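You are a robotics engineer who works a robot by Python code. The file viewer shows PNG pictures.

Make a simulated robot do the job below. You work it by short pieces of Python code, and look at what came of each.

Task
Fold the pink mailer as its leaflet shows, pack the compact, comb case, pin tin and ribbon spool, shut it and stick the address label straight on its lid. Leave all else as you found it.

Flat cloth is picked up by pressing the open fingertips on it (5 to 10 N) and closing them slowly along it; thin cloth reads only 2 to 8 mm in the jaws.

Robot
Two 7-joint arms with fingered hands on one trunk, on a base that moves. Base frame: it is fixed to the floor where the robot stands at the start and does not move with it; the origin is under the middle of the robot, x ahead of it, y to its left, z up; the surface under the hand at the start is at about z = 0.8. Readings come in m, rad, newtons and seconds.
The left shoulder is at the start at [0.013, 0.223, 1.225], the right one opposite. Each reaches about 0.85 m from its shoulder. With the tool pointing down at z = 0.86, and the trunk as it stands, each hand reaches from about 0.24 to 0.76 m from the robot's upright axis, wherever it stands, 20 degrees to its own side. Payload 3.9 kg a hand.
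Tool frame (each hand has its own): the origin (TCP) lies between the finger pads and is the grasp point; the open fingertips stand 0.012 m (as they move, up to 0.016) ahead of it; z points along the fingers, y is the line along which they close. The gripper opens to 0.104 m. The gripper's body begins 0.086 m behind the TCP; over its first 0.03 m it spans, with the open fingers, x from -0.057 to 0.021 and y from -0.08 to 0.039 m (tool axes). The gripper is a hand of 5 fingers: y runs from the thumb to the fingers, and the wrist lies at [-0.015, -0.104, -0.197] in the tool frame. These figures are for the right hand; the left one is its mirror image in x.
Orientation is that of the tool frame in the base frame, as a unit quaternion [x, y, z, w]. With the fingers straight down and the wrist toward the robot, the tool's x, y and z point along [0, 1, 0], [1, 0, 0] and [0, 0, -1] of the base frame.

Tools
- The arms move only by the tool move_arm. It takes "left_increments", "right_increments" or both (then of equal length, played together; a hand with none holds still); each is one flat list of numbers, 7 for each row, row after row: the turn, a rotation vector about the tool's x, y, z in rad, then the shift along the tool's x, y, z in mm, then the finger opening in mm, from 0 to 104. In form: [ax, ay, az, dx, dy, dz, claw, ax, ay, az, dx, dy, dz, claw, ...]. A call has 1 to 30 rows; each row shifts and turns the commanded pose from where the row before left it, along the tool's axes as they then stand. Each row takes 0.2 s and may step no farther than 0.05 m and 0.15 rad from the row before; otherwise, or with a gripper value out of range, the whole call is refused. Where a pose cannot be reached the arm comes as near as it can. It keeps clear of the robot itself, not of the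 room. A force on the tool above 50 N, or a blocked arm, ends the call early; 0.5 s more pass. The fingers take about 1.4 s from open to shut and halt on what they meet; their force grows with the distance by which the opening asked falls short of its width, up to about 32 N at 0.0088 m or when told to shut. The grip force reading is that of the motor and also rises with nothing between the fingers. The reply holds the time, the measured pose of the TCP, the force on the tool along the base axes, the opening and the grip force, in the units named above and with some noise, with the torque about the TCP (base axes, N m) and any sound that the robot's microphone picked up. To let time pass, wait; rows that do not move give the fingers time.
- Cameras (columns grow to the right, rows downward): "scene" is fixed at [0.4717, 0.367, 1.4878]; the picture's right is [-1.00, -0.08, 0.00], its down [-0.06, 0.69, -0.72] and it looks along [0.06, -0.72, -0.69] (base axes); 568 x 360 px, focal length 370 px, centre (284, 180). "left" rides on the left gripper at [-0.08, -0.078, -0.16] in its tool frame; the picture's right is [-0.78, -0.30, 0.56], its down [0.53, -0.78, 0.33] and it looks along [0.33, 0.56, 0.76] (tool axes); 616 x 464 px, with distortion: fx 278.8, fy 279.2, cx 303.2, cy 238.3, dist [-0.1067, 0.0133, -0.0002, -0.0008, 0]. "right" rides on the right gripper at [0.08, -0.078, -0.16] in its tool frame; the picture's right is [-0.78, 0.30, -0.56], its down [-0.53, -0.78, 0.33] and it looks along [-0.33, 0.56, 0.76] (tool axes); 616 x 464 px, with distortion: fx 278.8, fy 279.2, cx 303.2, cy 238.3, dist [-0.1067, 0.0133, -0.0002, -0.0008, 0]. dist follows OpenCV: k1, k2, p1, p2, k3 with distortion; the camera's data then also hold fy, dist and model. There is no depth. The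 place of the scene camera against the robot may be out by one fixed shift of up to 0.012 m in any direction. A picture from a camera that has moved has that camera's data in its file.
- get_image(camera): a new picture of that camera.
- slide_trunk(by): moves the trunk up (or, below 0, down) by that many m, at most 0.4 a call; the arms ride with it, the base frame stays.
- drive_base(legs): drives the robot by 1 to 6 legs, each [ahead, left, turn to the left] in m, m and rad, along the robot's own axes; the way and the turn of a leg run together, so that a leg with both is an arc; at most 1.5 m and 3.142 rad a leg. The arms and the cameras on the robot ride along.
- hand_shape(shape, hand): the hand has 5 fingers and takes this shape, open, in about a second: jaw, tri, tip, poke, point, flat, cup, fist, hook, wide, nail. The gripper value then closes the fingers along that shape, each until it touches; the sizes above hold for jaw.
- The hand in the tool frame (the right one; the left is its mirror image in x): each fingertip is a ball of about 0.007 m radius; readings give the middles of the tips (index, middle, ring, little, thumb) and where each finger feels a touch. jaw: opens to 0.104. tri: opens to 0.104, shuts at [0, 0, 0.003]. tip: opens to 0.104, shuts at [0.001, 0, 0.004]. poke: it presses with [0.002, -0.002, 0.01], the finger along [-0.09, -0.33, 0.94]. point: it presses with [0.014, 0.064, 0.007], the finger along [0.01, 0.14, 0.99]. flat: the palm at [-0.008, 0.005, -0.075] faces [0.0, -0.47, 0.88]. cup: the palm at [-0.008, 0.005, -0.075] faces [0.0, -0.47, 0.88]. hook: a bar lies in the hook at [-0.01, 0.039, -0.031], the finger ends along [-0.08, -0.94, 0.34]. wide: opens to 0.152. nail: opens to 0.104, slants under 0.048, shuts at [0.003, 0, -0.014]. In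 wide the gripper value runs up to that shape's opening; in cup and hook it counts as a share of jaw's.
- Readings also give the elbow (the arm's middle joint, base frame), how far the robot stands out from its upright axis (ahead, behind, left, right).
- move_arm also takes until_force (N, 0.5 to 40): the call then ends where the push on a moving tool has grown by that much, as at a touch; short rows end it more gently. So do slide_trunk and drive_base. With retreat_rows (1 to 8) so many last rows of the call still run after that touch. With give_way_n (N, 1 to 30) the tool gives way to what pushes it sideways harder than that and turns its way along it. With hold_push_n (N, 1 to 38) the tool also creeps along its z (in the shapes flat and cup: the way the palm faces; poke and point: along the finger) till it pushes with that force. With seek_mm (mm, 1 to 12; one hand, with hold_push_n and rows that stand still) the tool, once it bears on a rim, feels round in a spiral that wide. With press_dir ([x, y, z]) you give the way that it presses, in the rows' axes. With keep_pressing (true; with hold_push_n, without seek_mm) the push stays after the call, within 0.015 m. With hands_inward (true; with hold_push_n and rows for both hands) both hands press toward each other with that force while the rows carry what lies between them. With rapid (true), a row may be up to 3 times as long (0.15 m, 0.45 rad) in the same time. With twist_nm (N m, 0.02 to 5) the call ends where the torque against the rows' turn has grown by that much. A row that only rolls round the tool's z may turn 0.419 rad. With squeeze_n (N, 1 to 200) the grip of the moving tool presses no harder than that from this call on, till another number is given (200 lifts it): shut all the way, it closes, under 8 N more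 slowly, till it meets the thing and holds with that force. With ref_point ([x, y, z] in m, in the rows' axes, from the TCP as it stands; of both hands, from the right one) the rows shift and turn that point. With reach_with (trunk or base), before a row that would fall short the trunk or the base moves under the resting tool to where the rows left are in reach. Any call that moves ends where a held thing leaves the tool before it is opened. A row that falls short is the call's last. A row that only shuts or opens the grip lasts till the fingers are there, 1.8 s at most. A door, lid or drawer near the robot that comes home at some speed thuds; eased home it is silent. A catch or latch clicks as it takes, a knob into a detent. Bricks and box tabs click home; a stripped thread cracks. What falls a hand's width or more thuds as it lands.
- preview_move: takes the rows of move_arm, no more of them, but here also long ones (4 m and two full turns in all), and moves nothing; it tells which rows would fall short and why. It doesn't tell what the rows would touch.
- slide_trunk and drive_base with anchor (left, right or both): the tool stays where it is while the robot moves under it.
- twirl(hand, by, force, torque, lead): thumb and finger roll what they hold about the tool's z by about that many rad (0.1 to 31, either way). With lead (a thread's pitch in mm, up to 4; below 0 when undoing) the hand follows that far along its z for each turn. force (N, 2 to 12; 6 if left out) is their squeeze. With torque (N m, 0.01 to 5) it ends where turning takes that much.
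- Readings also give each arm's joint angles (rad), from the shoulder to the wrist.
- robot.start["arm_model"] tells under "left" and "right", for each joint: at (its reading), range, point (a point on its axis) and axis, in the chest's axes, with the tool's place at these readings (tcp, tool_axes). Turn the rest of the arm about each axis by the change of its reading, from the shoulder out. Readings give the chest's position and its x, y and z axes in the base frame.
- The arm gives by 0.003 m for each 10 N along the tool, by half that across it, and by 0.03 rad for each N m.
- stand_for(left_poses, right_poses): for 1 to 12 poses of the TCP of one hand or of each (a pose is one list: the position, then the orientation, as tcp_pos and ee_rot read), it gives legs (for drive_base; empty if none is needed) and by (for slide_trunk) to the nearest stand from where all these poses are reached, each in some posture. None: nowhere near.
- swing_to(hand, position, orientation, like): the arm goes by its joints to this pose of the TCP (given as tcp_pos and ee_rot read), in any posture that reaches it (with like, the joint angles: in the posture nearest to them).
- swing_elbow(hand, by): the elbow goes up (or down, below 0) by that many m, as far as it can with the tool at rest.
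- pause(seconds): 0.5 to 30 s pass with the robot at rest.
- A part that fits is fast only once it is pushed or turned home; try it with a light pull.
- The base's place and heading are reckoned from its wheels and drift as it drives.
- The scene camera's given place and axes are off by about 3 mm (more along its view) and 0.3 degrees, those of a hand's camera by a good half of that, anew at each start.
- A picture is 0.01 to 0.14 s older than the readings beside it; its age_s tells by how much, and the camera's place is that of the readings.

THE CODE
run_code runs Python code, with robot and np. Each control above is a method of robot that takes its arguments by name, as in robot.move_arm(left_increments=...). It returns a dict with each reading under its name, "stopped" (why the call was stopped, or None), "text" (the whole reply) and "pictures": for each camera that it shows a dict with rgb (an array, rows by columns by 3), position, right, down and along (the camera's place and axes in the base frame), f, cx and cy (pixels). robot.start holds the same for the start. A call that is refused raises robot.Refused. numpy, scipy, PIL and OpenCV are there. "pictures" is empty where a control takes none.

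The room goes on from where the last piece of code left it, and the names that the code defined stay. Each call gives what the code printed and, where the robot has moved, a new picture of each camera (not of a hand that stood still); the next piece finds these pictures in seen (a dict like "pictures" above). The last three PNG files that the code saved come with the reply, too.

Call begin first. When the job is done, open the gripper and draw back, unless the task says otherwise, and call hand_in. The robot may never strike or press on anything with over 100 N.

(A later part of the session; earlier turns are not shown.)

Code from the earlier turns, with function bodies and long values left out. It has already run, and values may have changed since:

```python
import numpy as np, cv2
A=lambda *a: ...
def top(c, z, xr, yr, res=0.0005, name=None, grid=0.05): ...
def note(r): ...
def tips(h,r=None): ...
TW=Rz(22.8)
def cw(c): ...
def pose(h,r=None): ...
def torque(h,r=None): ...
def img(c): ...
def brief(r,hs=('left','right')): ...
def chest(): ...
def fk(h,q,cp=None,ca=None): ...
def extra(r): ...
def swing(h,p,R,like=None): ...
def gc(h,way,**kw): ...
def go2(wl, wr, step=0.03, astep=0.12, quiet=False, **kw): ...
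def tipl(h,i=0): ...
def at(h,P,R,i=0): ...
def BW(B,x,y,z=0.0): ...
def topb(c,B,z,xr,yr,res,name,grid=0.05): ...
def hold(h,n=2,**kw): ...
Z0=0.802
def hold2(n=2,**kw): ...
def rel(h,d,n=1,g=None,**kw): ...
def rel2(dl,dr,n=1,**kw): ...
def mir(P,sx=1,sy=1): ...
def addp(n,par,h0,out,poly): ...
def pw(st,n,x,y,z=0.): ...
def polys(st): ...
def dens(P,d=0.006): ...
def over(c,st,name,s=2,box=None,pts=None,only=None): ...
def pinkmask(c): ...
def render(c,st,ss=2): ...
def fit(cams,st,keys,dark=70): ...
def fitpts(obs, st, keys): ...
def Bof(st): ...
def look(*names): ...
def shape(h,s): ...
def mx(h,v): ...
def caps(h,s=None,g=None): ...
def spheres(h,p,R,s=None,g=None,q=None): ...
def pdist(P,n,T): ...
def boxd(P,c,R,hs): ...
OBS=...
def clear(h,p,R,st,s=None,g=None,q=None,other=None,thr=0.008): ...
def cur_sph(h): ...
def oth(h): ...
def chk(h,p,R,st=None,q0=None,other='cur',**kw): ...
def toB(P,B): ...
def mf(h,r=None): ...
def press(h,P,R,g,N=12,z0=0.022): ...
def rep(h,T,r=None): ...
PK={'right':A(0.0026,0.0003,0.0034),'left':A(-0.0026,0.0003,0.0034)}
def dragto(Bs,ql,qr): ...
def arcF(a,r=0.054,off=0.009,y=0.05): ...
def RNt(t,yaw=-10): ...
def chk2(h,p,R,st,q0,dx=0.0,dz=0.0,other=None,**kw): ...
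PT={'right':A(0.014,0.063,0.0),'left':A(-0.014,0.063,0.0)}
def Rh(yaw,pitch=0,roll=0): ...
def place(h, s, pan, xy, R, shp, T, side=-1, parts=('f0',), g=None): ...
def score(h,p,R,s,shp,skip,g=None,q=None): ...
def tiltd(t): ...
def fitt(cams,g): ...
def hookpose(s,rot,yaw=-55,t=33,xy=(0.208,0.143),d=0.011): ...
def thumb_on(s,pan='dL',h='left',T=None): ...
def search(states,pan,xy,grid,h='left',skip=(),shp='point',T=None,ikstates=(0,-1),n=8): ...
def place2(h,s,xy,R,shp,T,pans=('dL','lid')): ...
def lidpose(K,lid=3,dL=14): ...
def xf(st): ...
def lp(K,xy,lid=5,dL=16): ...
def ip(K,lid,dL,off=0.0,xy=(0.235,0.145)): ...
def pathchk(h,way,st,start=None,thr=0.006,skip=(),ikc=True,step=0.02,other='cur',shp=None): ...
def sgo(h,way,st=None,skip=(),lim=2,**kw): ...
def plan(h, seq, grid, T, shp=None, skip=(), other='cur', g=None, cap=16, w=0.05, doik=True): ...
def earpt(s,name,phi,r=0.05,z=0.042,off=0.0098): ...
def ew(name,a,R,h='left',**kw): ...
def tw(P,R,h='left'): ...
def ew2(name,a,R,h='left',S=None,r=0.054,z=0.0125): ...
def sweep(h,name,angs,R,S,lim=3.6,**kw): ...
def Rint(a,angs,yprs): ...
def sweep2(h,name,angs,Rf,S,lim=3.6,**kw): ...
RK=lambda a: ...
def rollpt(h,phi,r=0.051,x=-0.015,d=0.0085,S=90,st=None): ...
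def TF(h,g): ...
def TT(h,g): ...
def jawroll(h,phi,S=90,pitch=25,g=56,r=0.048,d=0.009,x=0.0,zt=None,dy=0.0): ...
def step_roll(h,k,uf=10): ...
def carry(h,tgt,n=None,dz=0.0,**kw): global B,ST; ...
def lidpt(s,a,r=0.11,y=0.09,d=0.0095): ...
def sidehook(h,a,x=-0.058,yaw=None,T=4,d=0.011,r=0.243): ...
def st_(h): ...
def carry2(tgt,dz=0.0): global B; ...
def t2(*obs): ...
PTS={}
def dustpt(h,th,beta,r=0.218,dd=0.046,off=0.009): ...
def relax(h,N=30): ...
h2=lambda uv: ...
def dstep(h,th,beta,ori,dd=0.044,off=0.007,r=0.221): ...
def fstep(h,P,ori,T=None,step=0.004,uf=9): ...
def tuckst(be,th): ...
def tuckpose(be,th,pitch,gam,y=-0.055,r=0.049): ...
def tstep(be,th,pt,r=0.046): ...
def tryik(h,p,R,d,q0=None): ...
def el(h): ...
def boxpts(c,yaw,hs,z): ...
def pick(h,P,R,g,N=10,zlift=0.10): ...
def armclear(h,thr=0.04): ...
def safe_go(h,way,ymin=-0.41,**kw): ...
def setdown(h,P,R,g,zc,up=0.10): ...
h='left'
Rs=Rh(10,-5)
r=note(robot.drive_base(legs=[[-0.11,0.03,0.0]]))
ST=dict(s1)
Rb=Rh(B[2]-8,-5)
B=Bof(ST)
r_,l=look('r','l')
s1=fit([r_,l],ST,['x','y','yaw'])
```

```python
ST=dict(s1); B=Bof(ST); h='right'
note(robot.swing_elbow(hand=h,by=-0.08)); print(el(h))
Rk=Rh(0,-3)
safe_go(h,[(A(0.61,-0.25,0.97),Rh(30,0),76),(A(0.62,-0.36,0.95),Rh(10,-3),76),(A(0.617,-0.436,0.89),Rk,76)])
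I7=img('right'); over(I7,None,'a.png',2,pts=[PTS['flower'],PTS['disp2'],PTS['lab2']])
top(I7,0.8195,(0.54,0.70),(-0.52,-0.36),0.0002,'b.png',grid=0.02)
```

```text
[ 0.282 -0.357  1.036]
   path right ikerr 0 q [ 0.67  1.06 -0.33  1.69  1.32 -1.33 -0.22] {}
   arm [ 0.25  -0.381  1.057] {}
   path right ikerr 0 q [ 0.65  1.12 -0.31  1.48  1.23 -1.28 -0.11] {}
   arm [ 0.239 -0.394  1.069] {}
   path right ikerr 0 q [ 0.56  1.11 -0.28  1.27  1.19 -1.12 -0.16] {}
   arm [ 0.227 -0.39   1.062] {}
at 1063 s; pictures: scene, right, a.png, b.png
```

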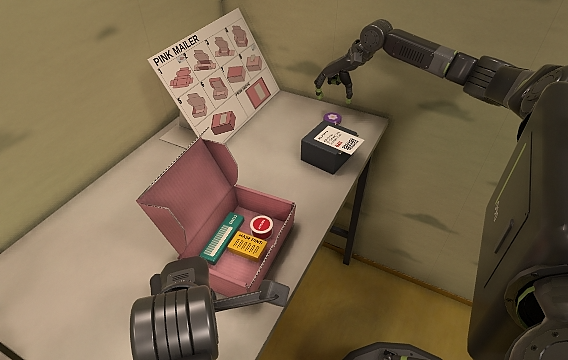

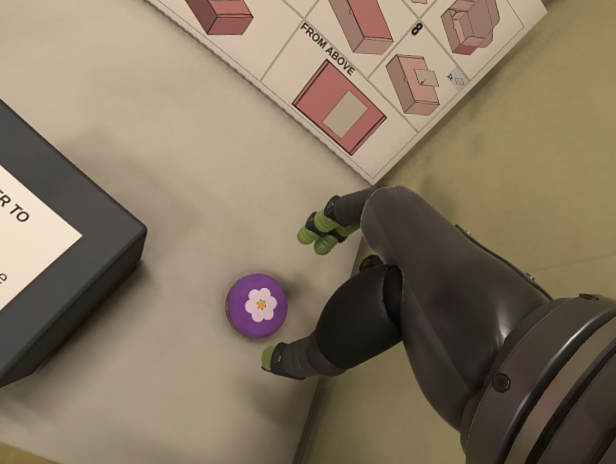

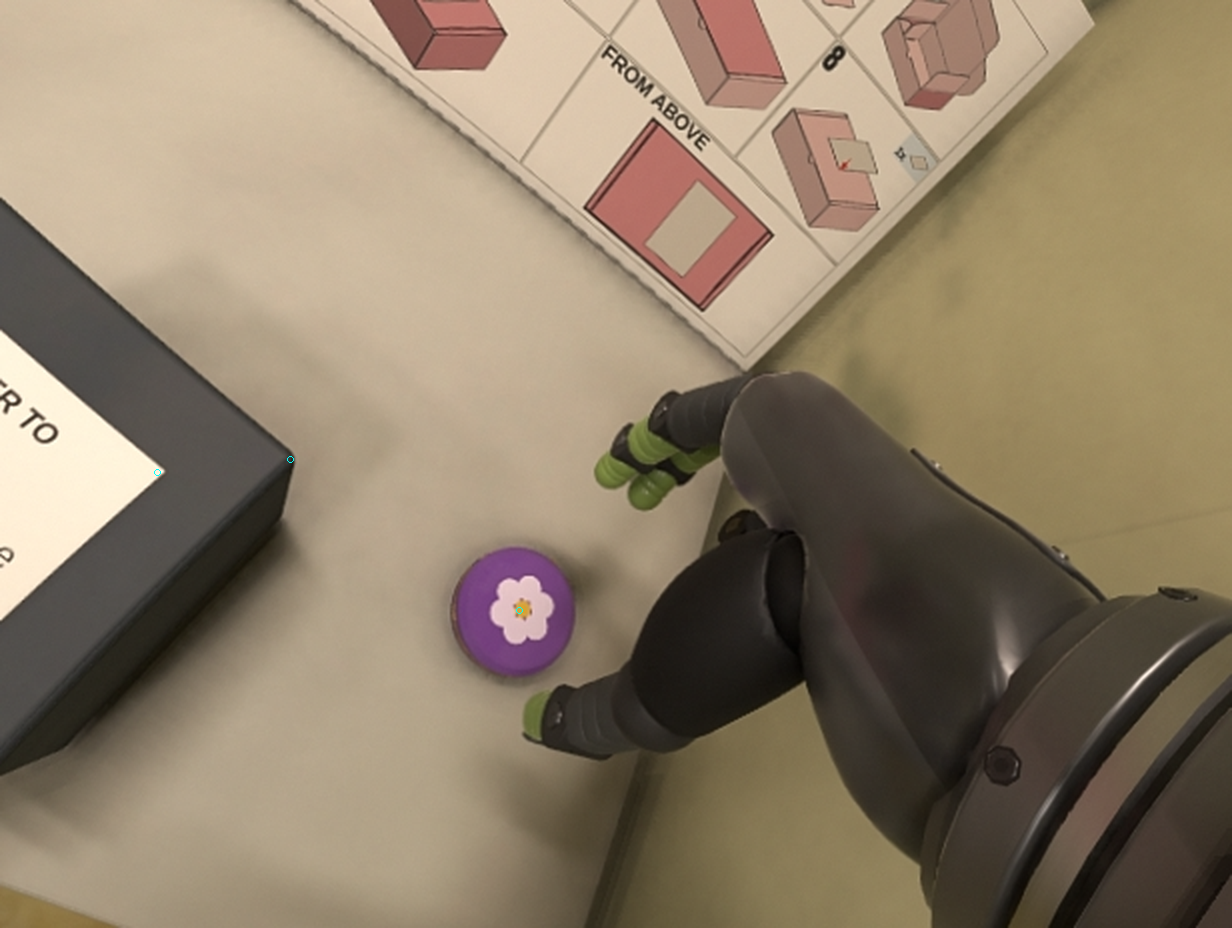

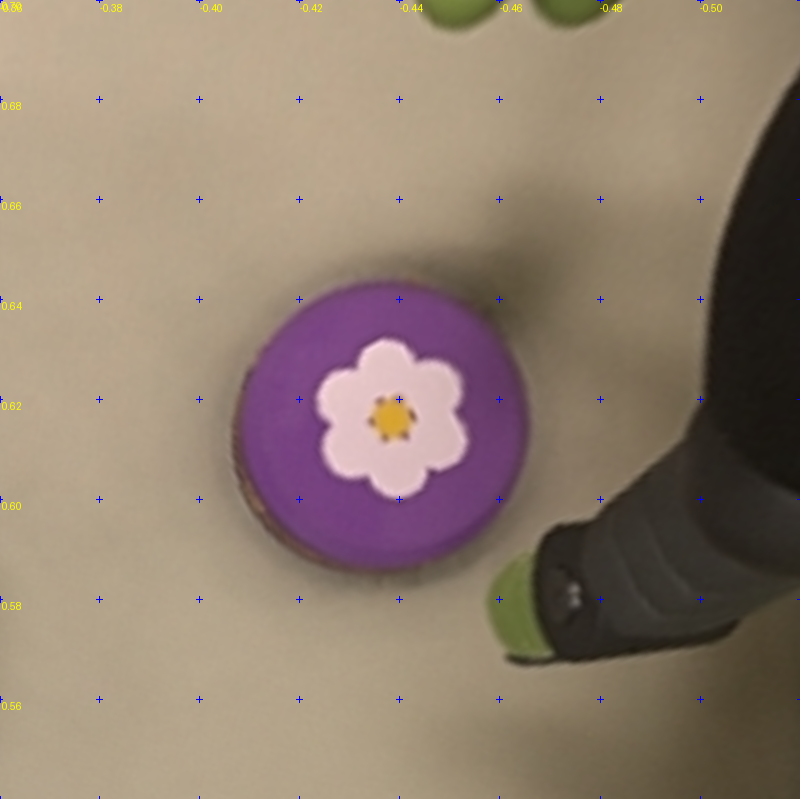

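```python
Rk=Rh(0,-1)
pk_=pick(h,(0.6158,-0.438,0.8145),Rk,76,10,zlift=0.13); OBS.pop('compact')
Rb=Rh(B[2]+6,-1)
safe_go(h,[(A(0.62,-0.30,0.96),Rh(10,0),0),(A(0.60,-0.12,0.95),Rh(20,0),0),(A(0.565,0.02,0.935),Rh(20,0),0),(BW(B,-0.016,0.058,0.10),Rb,0)],step=0.02,astep=0.09)
pathchk(h,[(BW(B,-0.016,0.058,0.015),Rb,64)],ST); st_(h)
r_,l=look('r','l'); s1=fit([r_,l],ST,['x','y','yaw']); print({k:s1[k] for k in ('x','y','yaw','lid')}); over(l,s1,'a.png',2); over(r_,s1,'b.png',2)
```

```text
down None [ 0.6133 -0.4402  0.8143] [-0.2 -0.7  0.2] [[0.6567, -0.4325, 0.8099], [0.6577, -0.4483, 0.8091], [0.5672, -0.4403, 0.8121]]
grip 0.0489 10.2 [-0.2 -0.1 -0.1] [[0.008, 0.0245, 0.0028], [-0.0074, 0.0232, 0.004], None, None, [0.0, -0.0331, 0.0027]]
lift None 0.0484 [ 0.36  0.13 -0.46] [ 0.221 -0.399  1.078]
   path right ikerr 0 q [ 0.62  1.09 -0.3   1.67  1.14 -1.27  0.08] {}
   arm [ 0.238 -0.387  1.065] {}
   path right ikerr 0 q [ 0.71  0.86 -0.51  1.97  0.93 -1.42  0.34] {}
   arm [ 0.289 -0.34   1.021] {}
   path right ikerr 0 q [ 0.77  0.56 -0.74  2.1   0.63 -1.61  0.63] {}
   arm [ 0.338 -0.258  0.983] {}
   path right ikerr 0 q [ 0.87  0.1  -0.98  1.74  0.3  -1.69  0.89] {}
   arm [ 0.395 -0.122  0.982] {}
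   path right ikerr 0 q [ 0.79  0.15 -1.11  1.64  0.24 -1.47  0.96] {'f0-base': (3, 0), 'thumb-base': (5, 0), 'f1-base': (2, 0), 'f0-table': (5, 0), 'f1-table': (4, 0)}
None gap 0.0/48.2 gf 9.7 mid [12. 52. 96.] th [-55.  55.  99.] F [-0.3 -0.7  0.3] [0, 1, 4] None
{'x': 0.6078, 'y': 0.1206, 'yaw': 3.5806, 'lid': -20.7}
at 1084 s; pictures: scene, right, a.png, b.png
```

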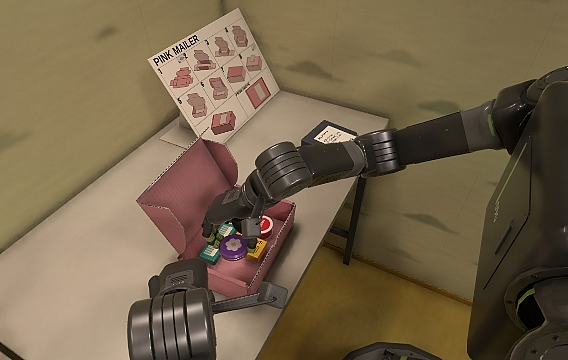

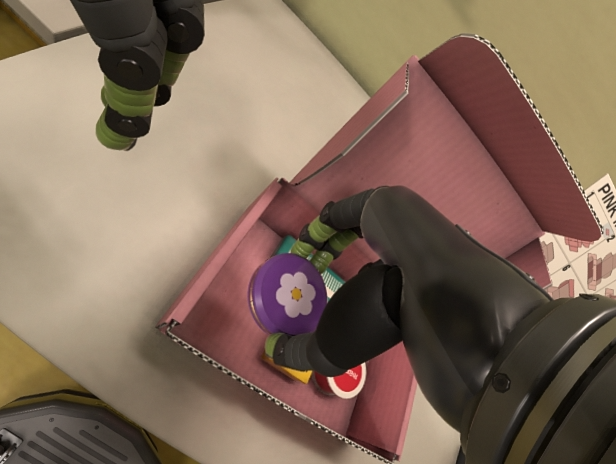

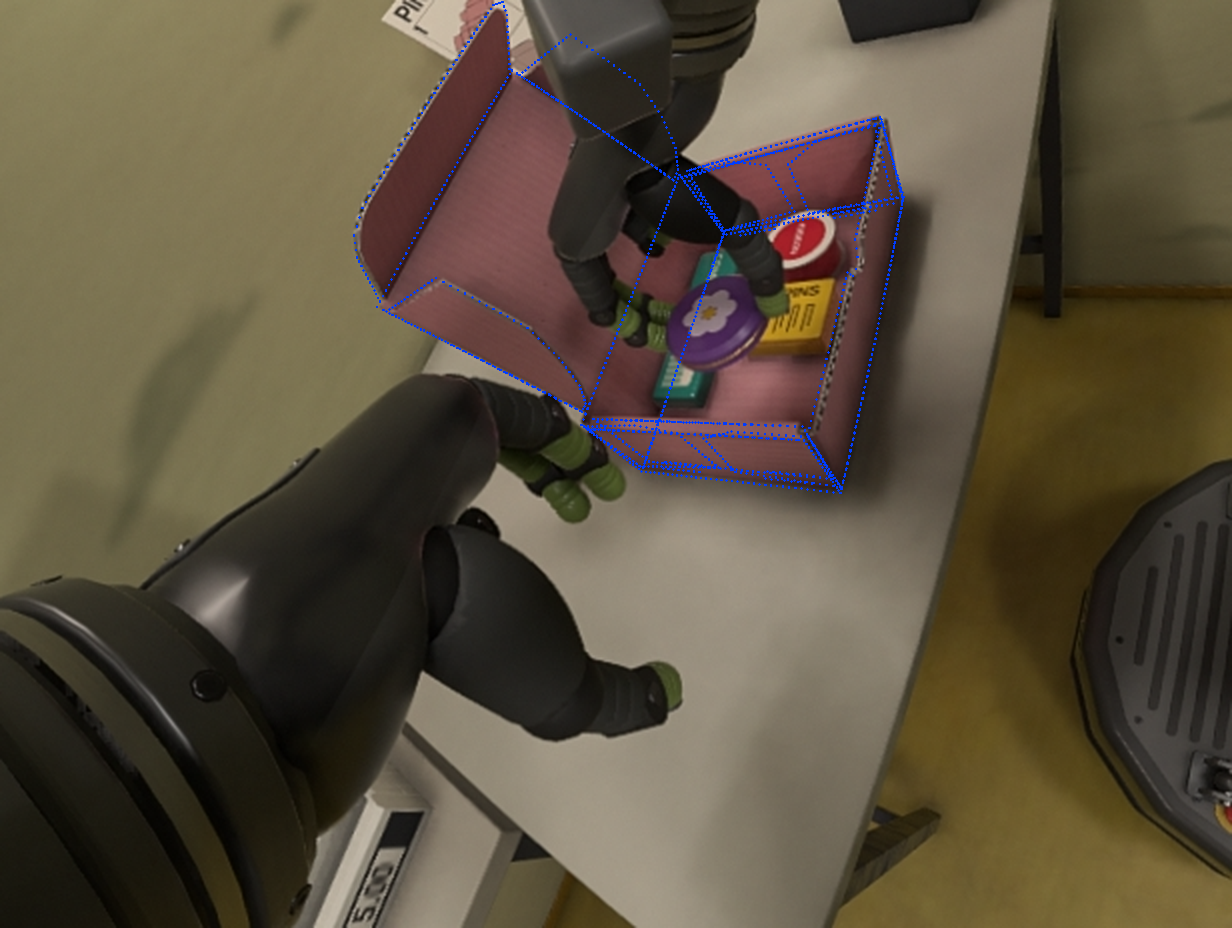

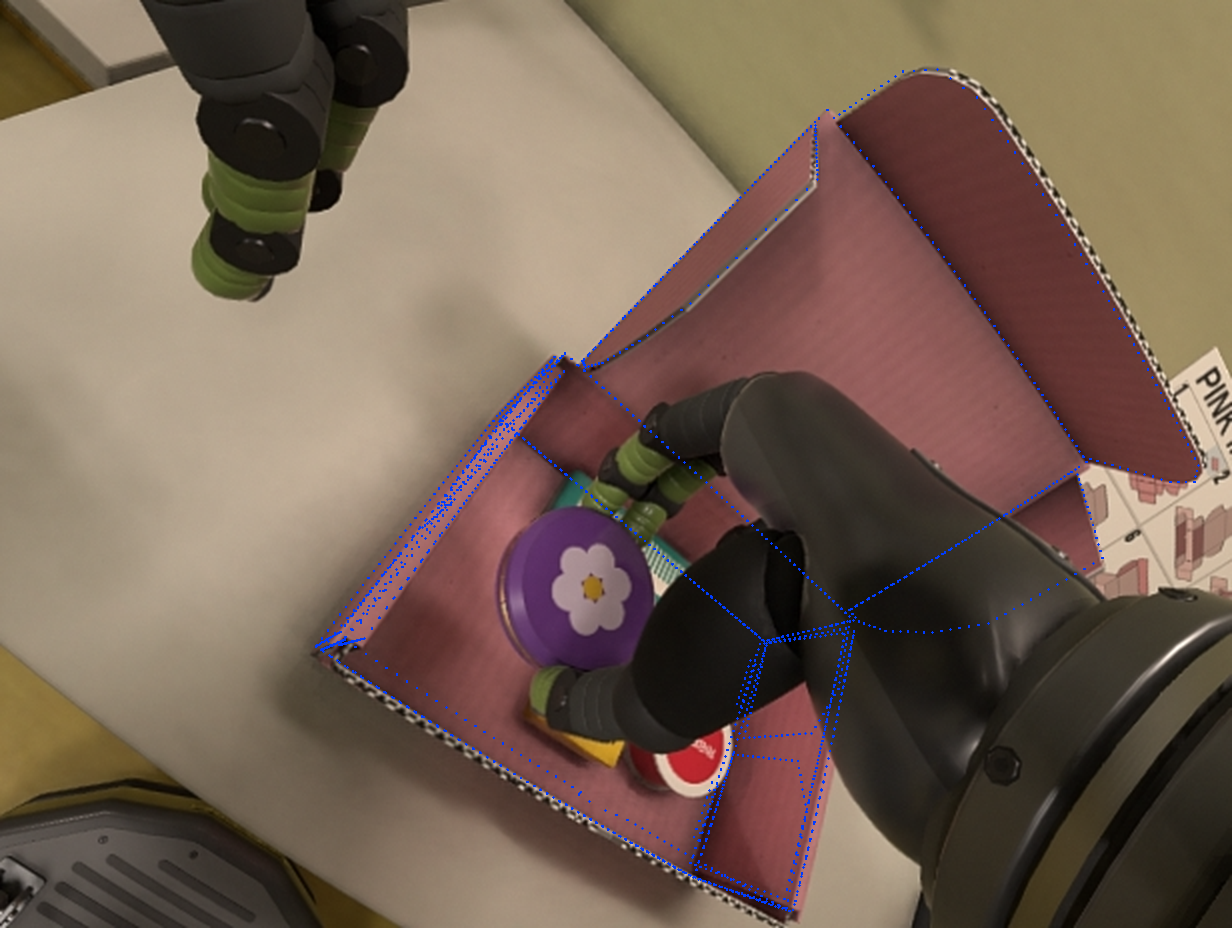

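View /workdir/runs/start0/lib1.py

```text
     1	
     2	import numpy as np, cv2
     3	from PIL import Image, ImageDraw
     4	from scipy.spatial.transform import Rotation as Rot
     5	np.set_printoptions(precision=4,suppress=True,linewidth=170)
     6	A=lambda *a: np.array(a[0] if len(a)==1 else a,dtype=float)
     7	def unit(v): v=A(v); return v/np.linalg.norm(v)
     8	def KD(c):
     9	    K=np.array([[c['f'],0,c['cx']],[0,c.get('fy',c['f']),c['cy']],[0,0,1.]])
    10	    D=np.array(c.get('dist',np.zeros(5)),float); return K,D
    11	def CR(c): return np.stack([c['right'],c['down'],c['along']],1)
    12	def ray(c,uv):
    13	    K,D=KD(c)
    14	    p=cv2.undistortPointsIter(np.array([[uv]],float),K,D,None,None,(3,50,1e-9))[0,0]
    15	    return unit(CR(c)@A(p[0],p[1],1))
    16	def onz(c,uv,z):
    17	    d=ray(c,uv); o=A(c['position']); return o+d*(z-o[2])/d[2]
    18	def onplane(c,uv,p0,n):
    19	    d=ray(c,uv); o=A(c['position']); return o+d*((A(p0)-o)@A(n))/(d@A(n))
    20	def proj(c,P):
    21	    P=np.atleast_2d(A(P)); K,D=KD(c); Q=(P-A(c['position']))@CR(c)
    22	    uv=cv2.projectPoints(Q.reshape(-1,1,3),np.zeros(3),np.zeros(3),K,D)[0][:,0]
    23	    bad=(Q[:,2]<0.01)|(np.hypot(Q[:,0],Q[:,1])>2.0*Q[:,2])
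    24	    uv[bad]=-1e4
    25	    return uv
    26	def tri(obs):
    27	    M=np.zeros((3,3)); b=np.zeros(3); rs=[]
    28	    for c,uv in obs:
    29	        d=ray(c,uv); o=A(c['position']); Pm=np.eye(3)-np.outer(d,d); M+=Pm; b+=Pm@o; rs.append((Pm,o))
    30	    p=np.linalg.solve(M,b)
    31	    return p,[round(float(np.linalg.norm(Pm@(p-o))),4) for Pm,o in rs]
    32	def up(img,box,s,name):
    33	    if isinstance(img,dict): img=img['rgb']
    34	    x0,y0,x1,y1=box
    35	    Image.fromarray(img[y0:y1,x0:x1]).resize((int((x1-x0)*s),int((y1-y0)*s)),Image.LANCZOS).save(name)
    36	def warp(c,o,eu,ev,w,h,res):
    37	    us=(np.arange(int(w/res)))*res; vs=(np.arange(int(h/res)))*res
    38	    U,V=np.meshgrid(us,vs); Pw=A(o)+U[...,None]*A(eu)+V[...,None]*A(ev)
    39	    Q=(Pw-A(c['position']))@CR(c); K,D=KD(c)
    40	    zz=np.maximum(Q[...,2],1e-3); x=Q[...,0]/zz; y=Q[...,1]/zz; r2=x*x+y*y
    41	    k=1+D[0]*r2+D[1]*r2*r2
    42	    xd=x*k+2*D[2]*x*y+D[3]*(r2+2*x*x); yd=y*k+D[2]*(r2+2*y*y)+2*D[3]*x*y
    43	    mx=(K[0,0]*xd+K[0,2]).astype(np.float32); my=(K[1,1]*yd+K[1,2]).astype(np.float32)
    44	    mx[(r2>4)|(Q[...,2]<0.01)]=-100
    45	    return cv2.remap(c['rgb'],mx,my,cv2.INTER_CUBIC)
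    46	def top(c,z,xr,yr,res=0.0005,name=None,grid=0.05):
    47	    # top view: picture up = +x, picture left = +y
    48	    im=warp(c,(xr[1],yr[1],z),(0,-1,0),(-1,0,0),yr[1]-yr[0],xr[1]-xr[0],res)
    49	    I=Image.fromarray(im); d=ImageDraw.Draw(I)
    50	    if grid:
    51	        for x in np.arange(np.ceil(xr[0]/grid-1e-6)*grid,xr[1]+1e-9,grid):
    52	            v=(xr[1]-x)/res; d.text((2,v),'%.2f'%x,fill=(255,255,0))
    53	            for y in np.arange(np.ceil(yr[0]/grid-1e-6)*grid,yr[1]+1e-9,grid):
    54	                u=(yr[1]-y)/res; d.line((u-3,v,u+3,v),fill=(0,0,255)); d.line((u,v-3,u,v+3),fill=(0,0,255))
    55	        for y in np.arange(np.ceil(yr[0]/grid-1e-6)*grid,yr[1]+1e-9,grid):
    56	            d.text(((yr[1]-y)/res,2),'%.2f'%y,fill=(255,255,0))
    57	    if name: I.save(name)
    58	    return I
    59	
```

```python
ST.update(x=0.606,y=0.1206,yaw=4.0); B=Bof(ST)
cl,cr,cs=look('l','r','s')
over(cr,ST,'a.png',2); over(cl,ST,'b.png',2); over(cs,ST,'c.png',2)
print(toB(pose('right')[0],B),[toB(t,B) for t in tips('right')])
```

```text
[-0.0177  0.0587  0.1011] [array([0.0081, 0.0704, 0.0968]), array([0.0103, 0.0528, 0.0962]), array([-0.0186,  0.0335,  0.1667]), array([-0.0172,  0.0213,  0.1717]), array([-0.0566,  0.0548,  0.0993])]
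at 1084 s; pictures: a.png, b.png, c.png
```

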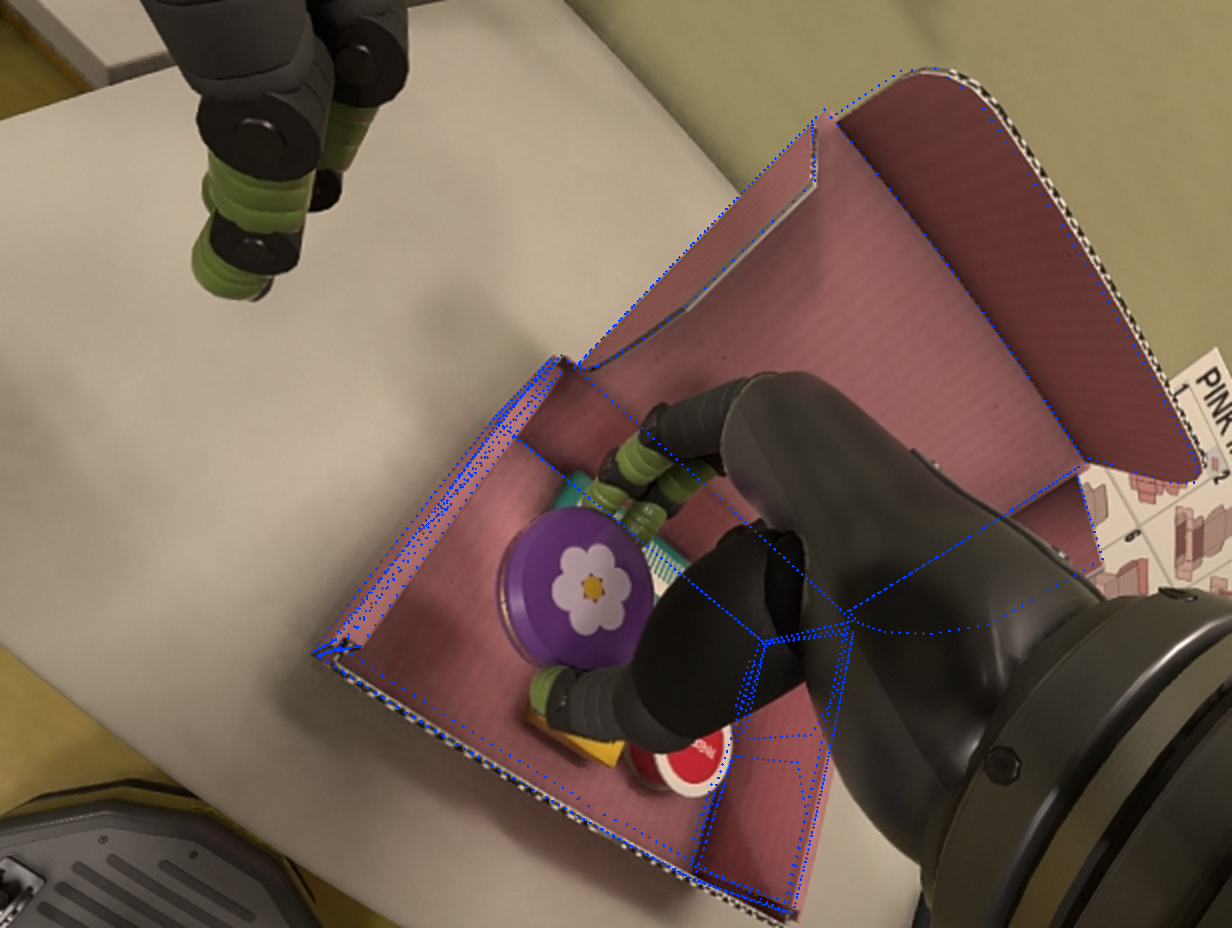

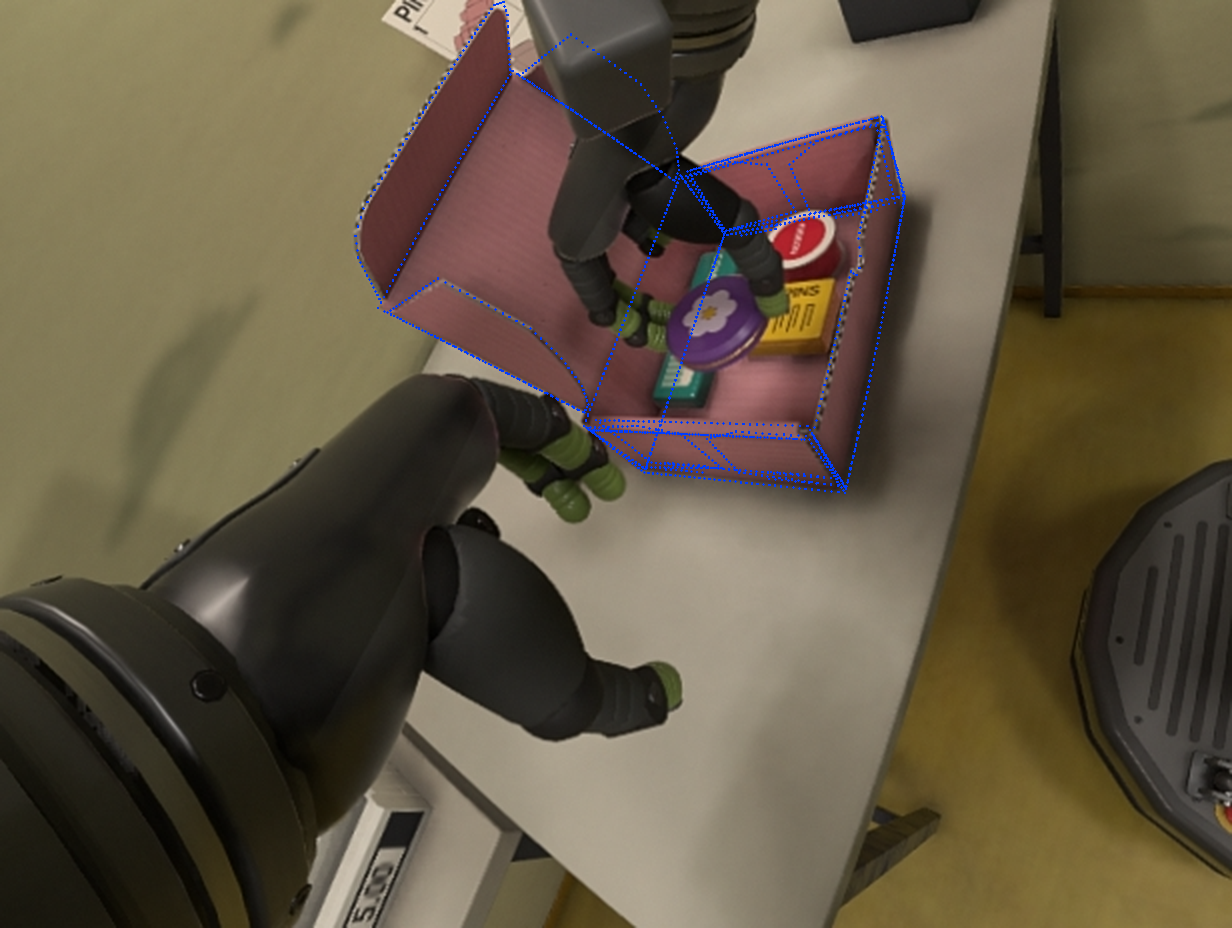

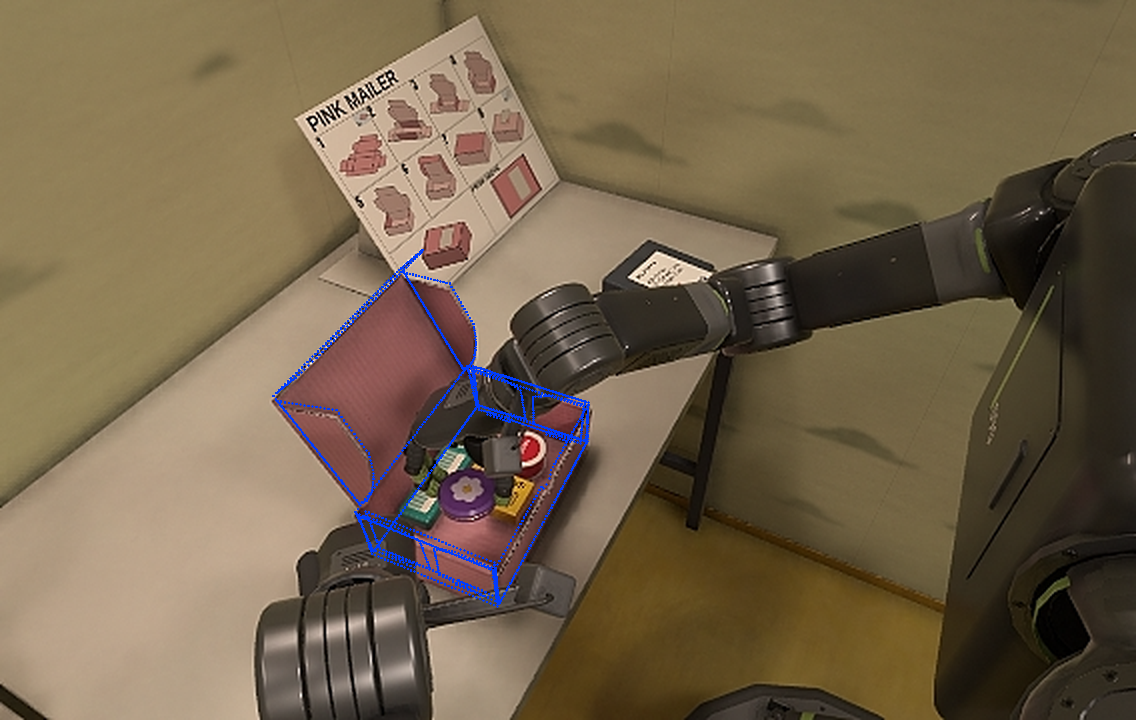

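```python
P,e=t2((cr,(592,587)),(cl,(709,313))); print(toB(P,B),e, toB(pose('right')[0],B))
for z in (0.07,0.04,0.0155):
    print(clear('right',BW(B,-0.013,0.058,z),Rb,ST,g=62,thr=0.012))
topb(cl,B,Z0+0.018,(-0.09,0.09),(-0.13,0.13),0.0003,'a.png',0.02)
```

```text
[-0.0223  0.0631  0.1074] [0.0014, 0.0014] [-0.0177  0.0587  0.1011]
{}
{}
{'f0-base': 4, 'thumb-base': 5, 'f1-base': 3, 'f0-table': 6, 'thumb-table': 7, 'f1-table': 5}
at 1084 s; pictures: a.png
```

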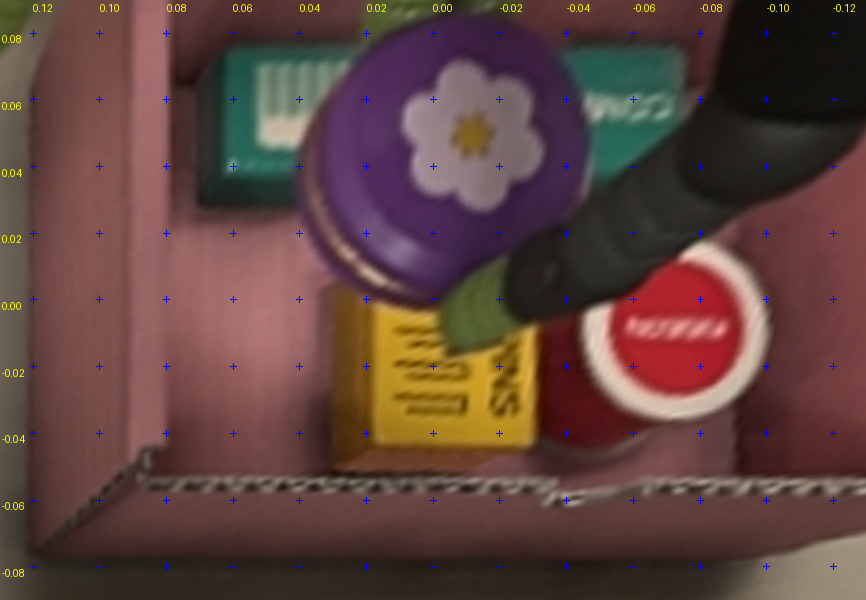

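```python
setdown('right',(-0.0135,0.057),Rb,62,0.0155)
cl,cr,cs=look('l','r','s')
over(cr,ST,'a.png',2); over(cl,ST,'b.png',2)
```

```text
arm [ 0.383 -0.125  0.972] {}
   arm [ 0.37  -0.13   0.956] {}
True [-0.0128  0.0579  0.0184] [-0.5  0.6  0.3]
None gap 62.0/63.6 gf 0.0 mid [27. 53. 14.] th [-52.  53.  17.] F [-0.7  0.   0.4] [] None
   arm [ 0.397 -0.115  0.986] {}
at 1094 s; pictures: scene, right, a.png, b.png
```

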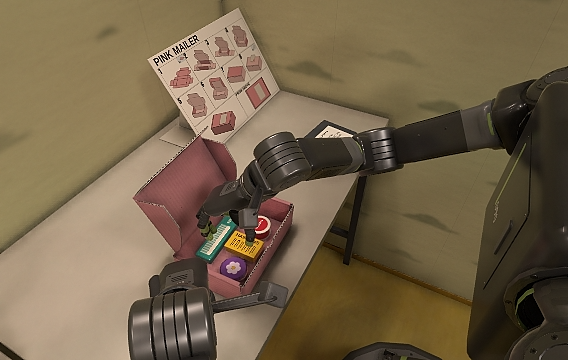

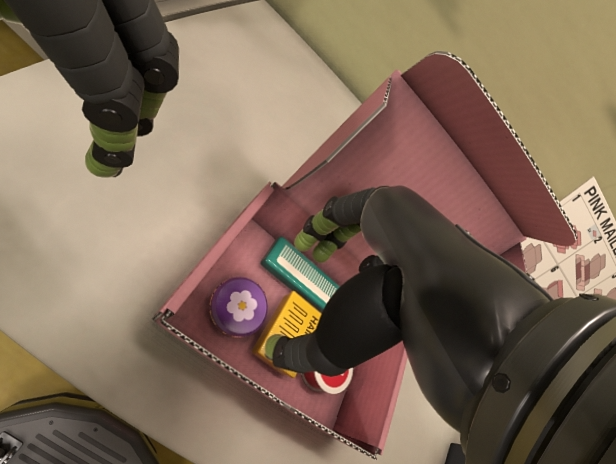

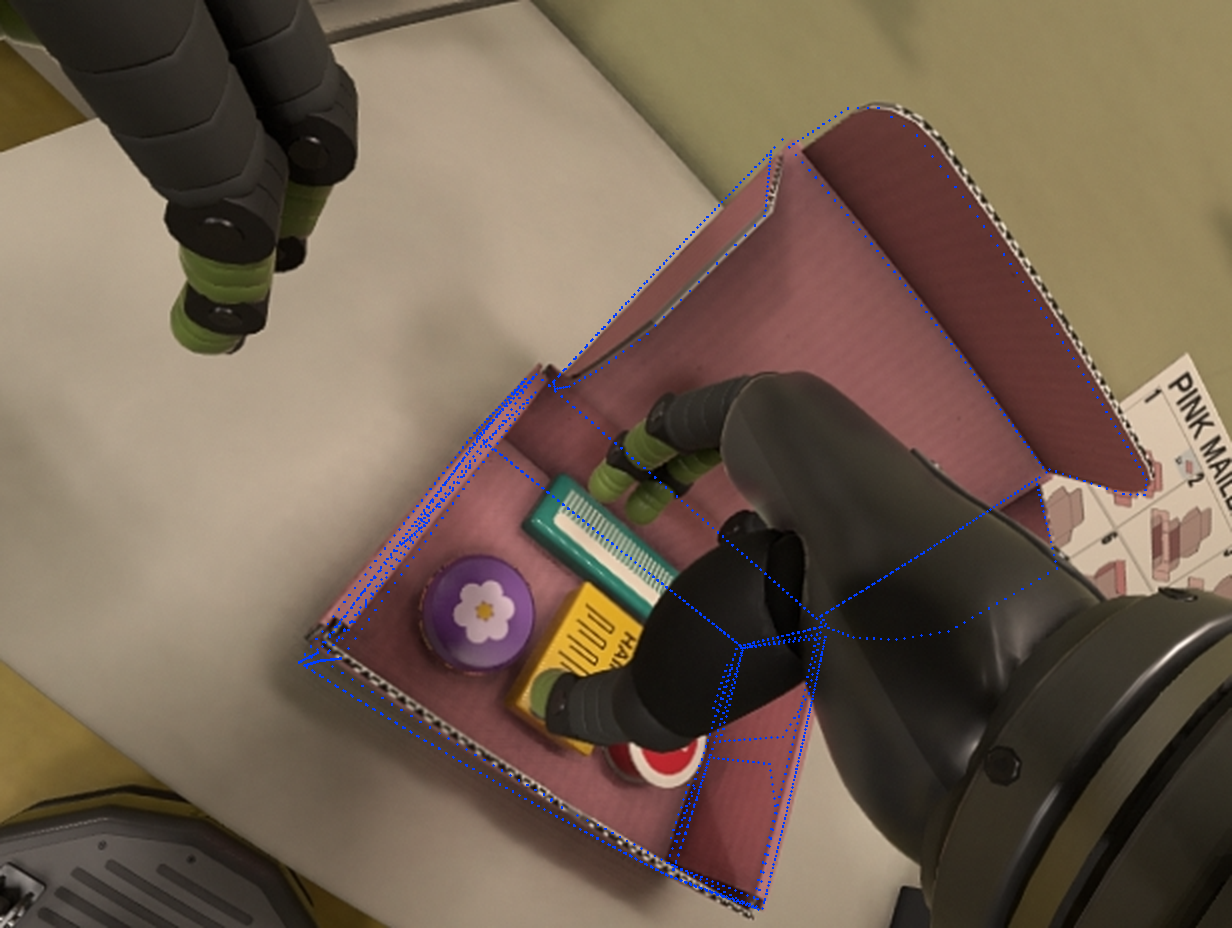

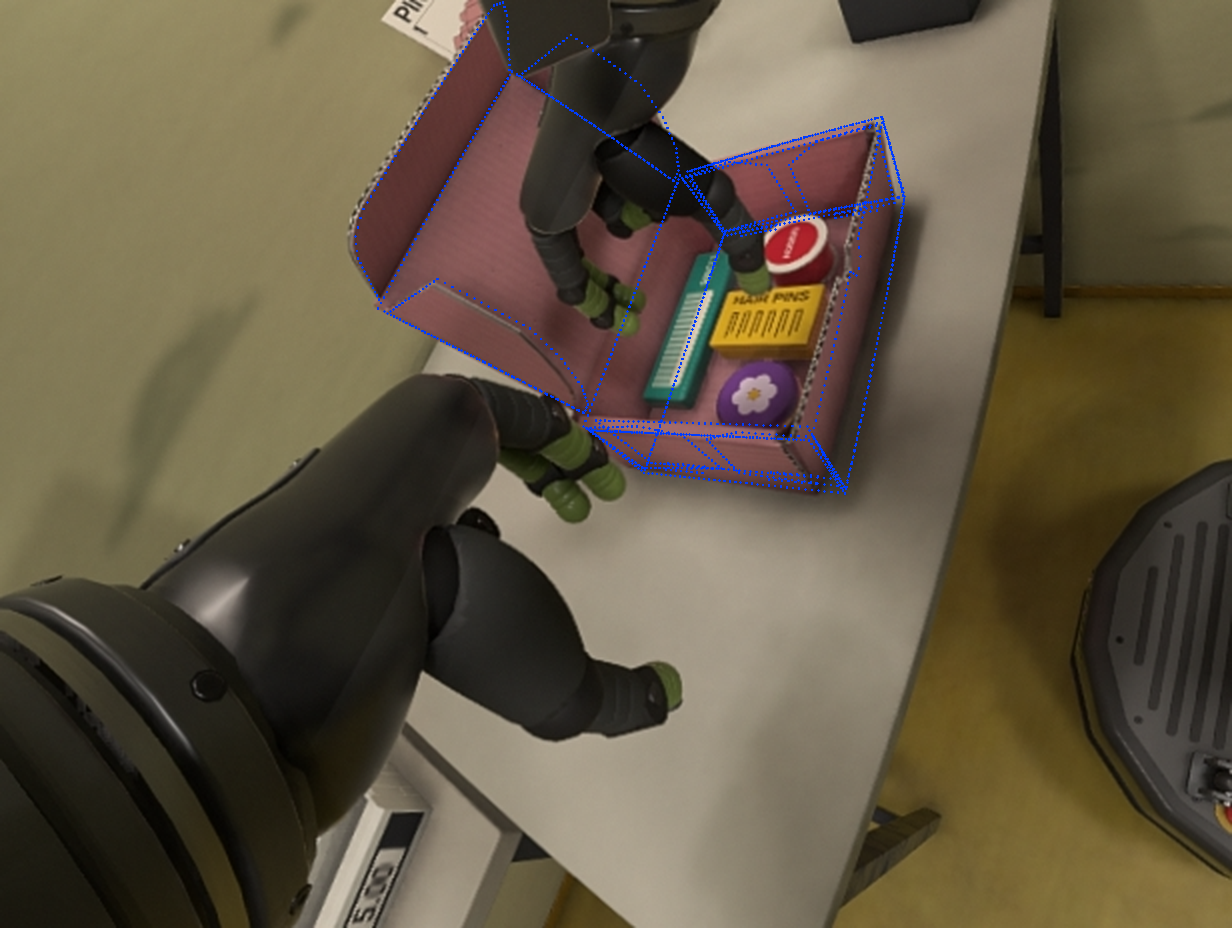

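```python
h='right'
ST.update(x=0.613,y=0.121,yaw=2.0); B=Bof(ST)
print(PT,PK,PTS)
p,R=pose(h)
Rhold=Rh(B[2]+70,8)
way=[(p+A(-0.04,0,0.03),R,62),(BW(B,-0.04,-0.12,0.16),Rh(45,5),62),(BW(B,-0.03,-0.19,0.15),Rhold,62)]
pathchk(h,way,ST)
chk(h,BW(B,0.0,-0.113,0.0755)-Rhold@PT[h],Rhold,ST,s='point',thr=0.02)
```

```text
{'right': array([0.014, 0.063, 0.   ]), 'left': array([-0.014,  0.063,  0.   ])} {'right': array([0.0026, 0.0003, 0.0034]), 'left': array([-0.0026,  0.0003,  0.0034])} {'comb1': array([ 0.7831, -0.3108,  0.8206]), 'comb2': array([ 0.7794, -0.3488,  0.8225]), 'comb3': array([ 0.6488, -0.2962,  0.8179]), 'comb4': array([ 0.6441, -0.3333,  0.8202]), 'tin1': array([ 0.7264, -0.3824,  0.8227]), 'tin2': array([ 0.7442, -0.4508,  0.8291]), 'tin3': array([ 0.6806, -0.3952,  0.8202]), 'tin4': array([ 0.7003, -0.4656,  0.8232]), 'flower': array([ 0.6147, -0.4369,  0.8204]), 'lab1': array([ 0.5907, -0.2306,  0.881 ]), 'lab2': array([ 0.5801, -0.3051,  0.8801]), 'disp1': array([ 0.6195, -0.2144,  0.8798]), 'disp2': array([ 0.6033, -0.33  ,  0.8768]), 'disp3': array([ 0.4973, -0.3144,  0.879 ])}
   path right ikerr 0 q [ 0.78  0.79 -0.5   1.71  1.55 -1.38 -0.69] {}
  p [ 0.611 -0.056  0.869] ik 0.0mm 0.0deg [ 0.6   0.52 -0.3   1.55  1.28 -1.47 -0.88] el [ 0.31 -0.25  0.95] {'f0-eFR': 16, 'f0-eKR': 13, 'f0-SR': 0, 'f0-TR': 0, 'f0-IR': 1}
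at 1094 s; pictures: none, as the robot has not moved
```

```python
sgo(h,way); armclear(h)
shape('right','point')
cl,cr,cs=look('l','r','s')
over(cr,ST,'a.png',2); over(cl,ST,'b.png',2)
```

```text
path right ikerr 0 q [ 0.78  0.79 -0.5   1.71  1.55 -1.38 -0.69] {}
t=1097.9 stop=None
  r p=[ 0.5932 -0.0716  0.9539] F=[0.1 0.4 0.3] T=[0.02 0.01 0.05] gap=62.9 gf=0.1 el=[ 0.31 -0.35  1.06]
    err mm [ 3.6 -1.7  1.9] deg 0.3 q [ 0.94  0.9  -0.77  1.7   1.68 -1.22 -0.68]
   arm [ 0.314 -0.346  1.06 ] {}
right point tips [[0.0136, 0.066, -0.0021], [-0.0101, -0.0075, -0.052], [-0.0248, -0.0111, -0.056], [-0.0379, -0.0096, -0.0614], [0.0184, 0.033, -0.0259]]
at 1100 s; pictures: scene, right, a.png, b.png
```

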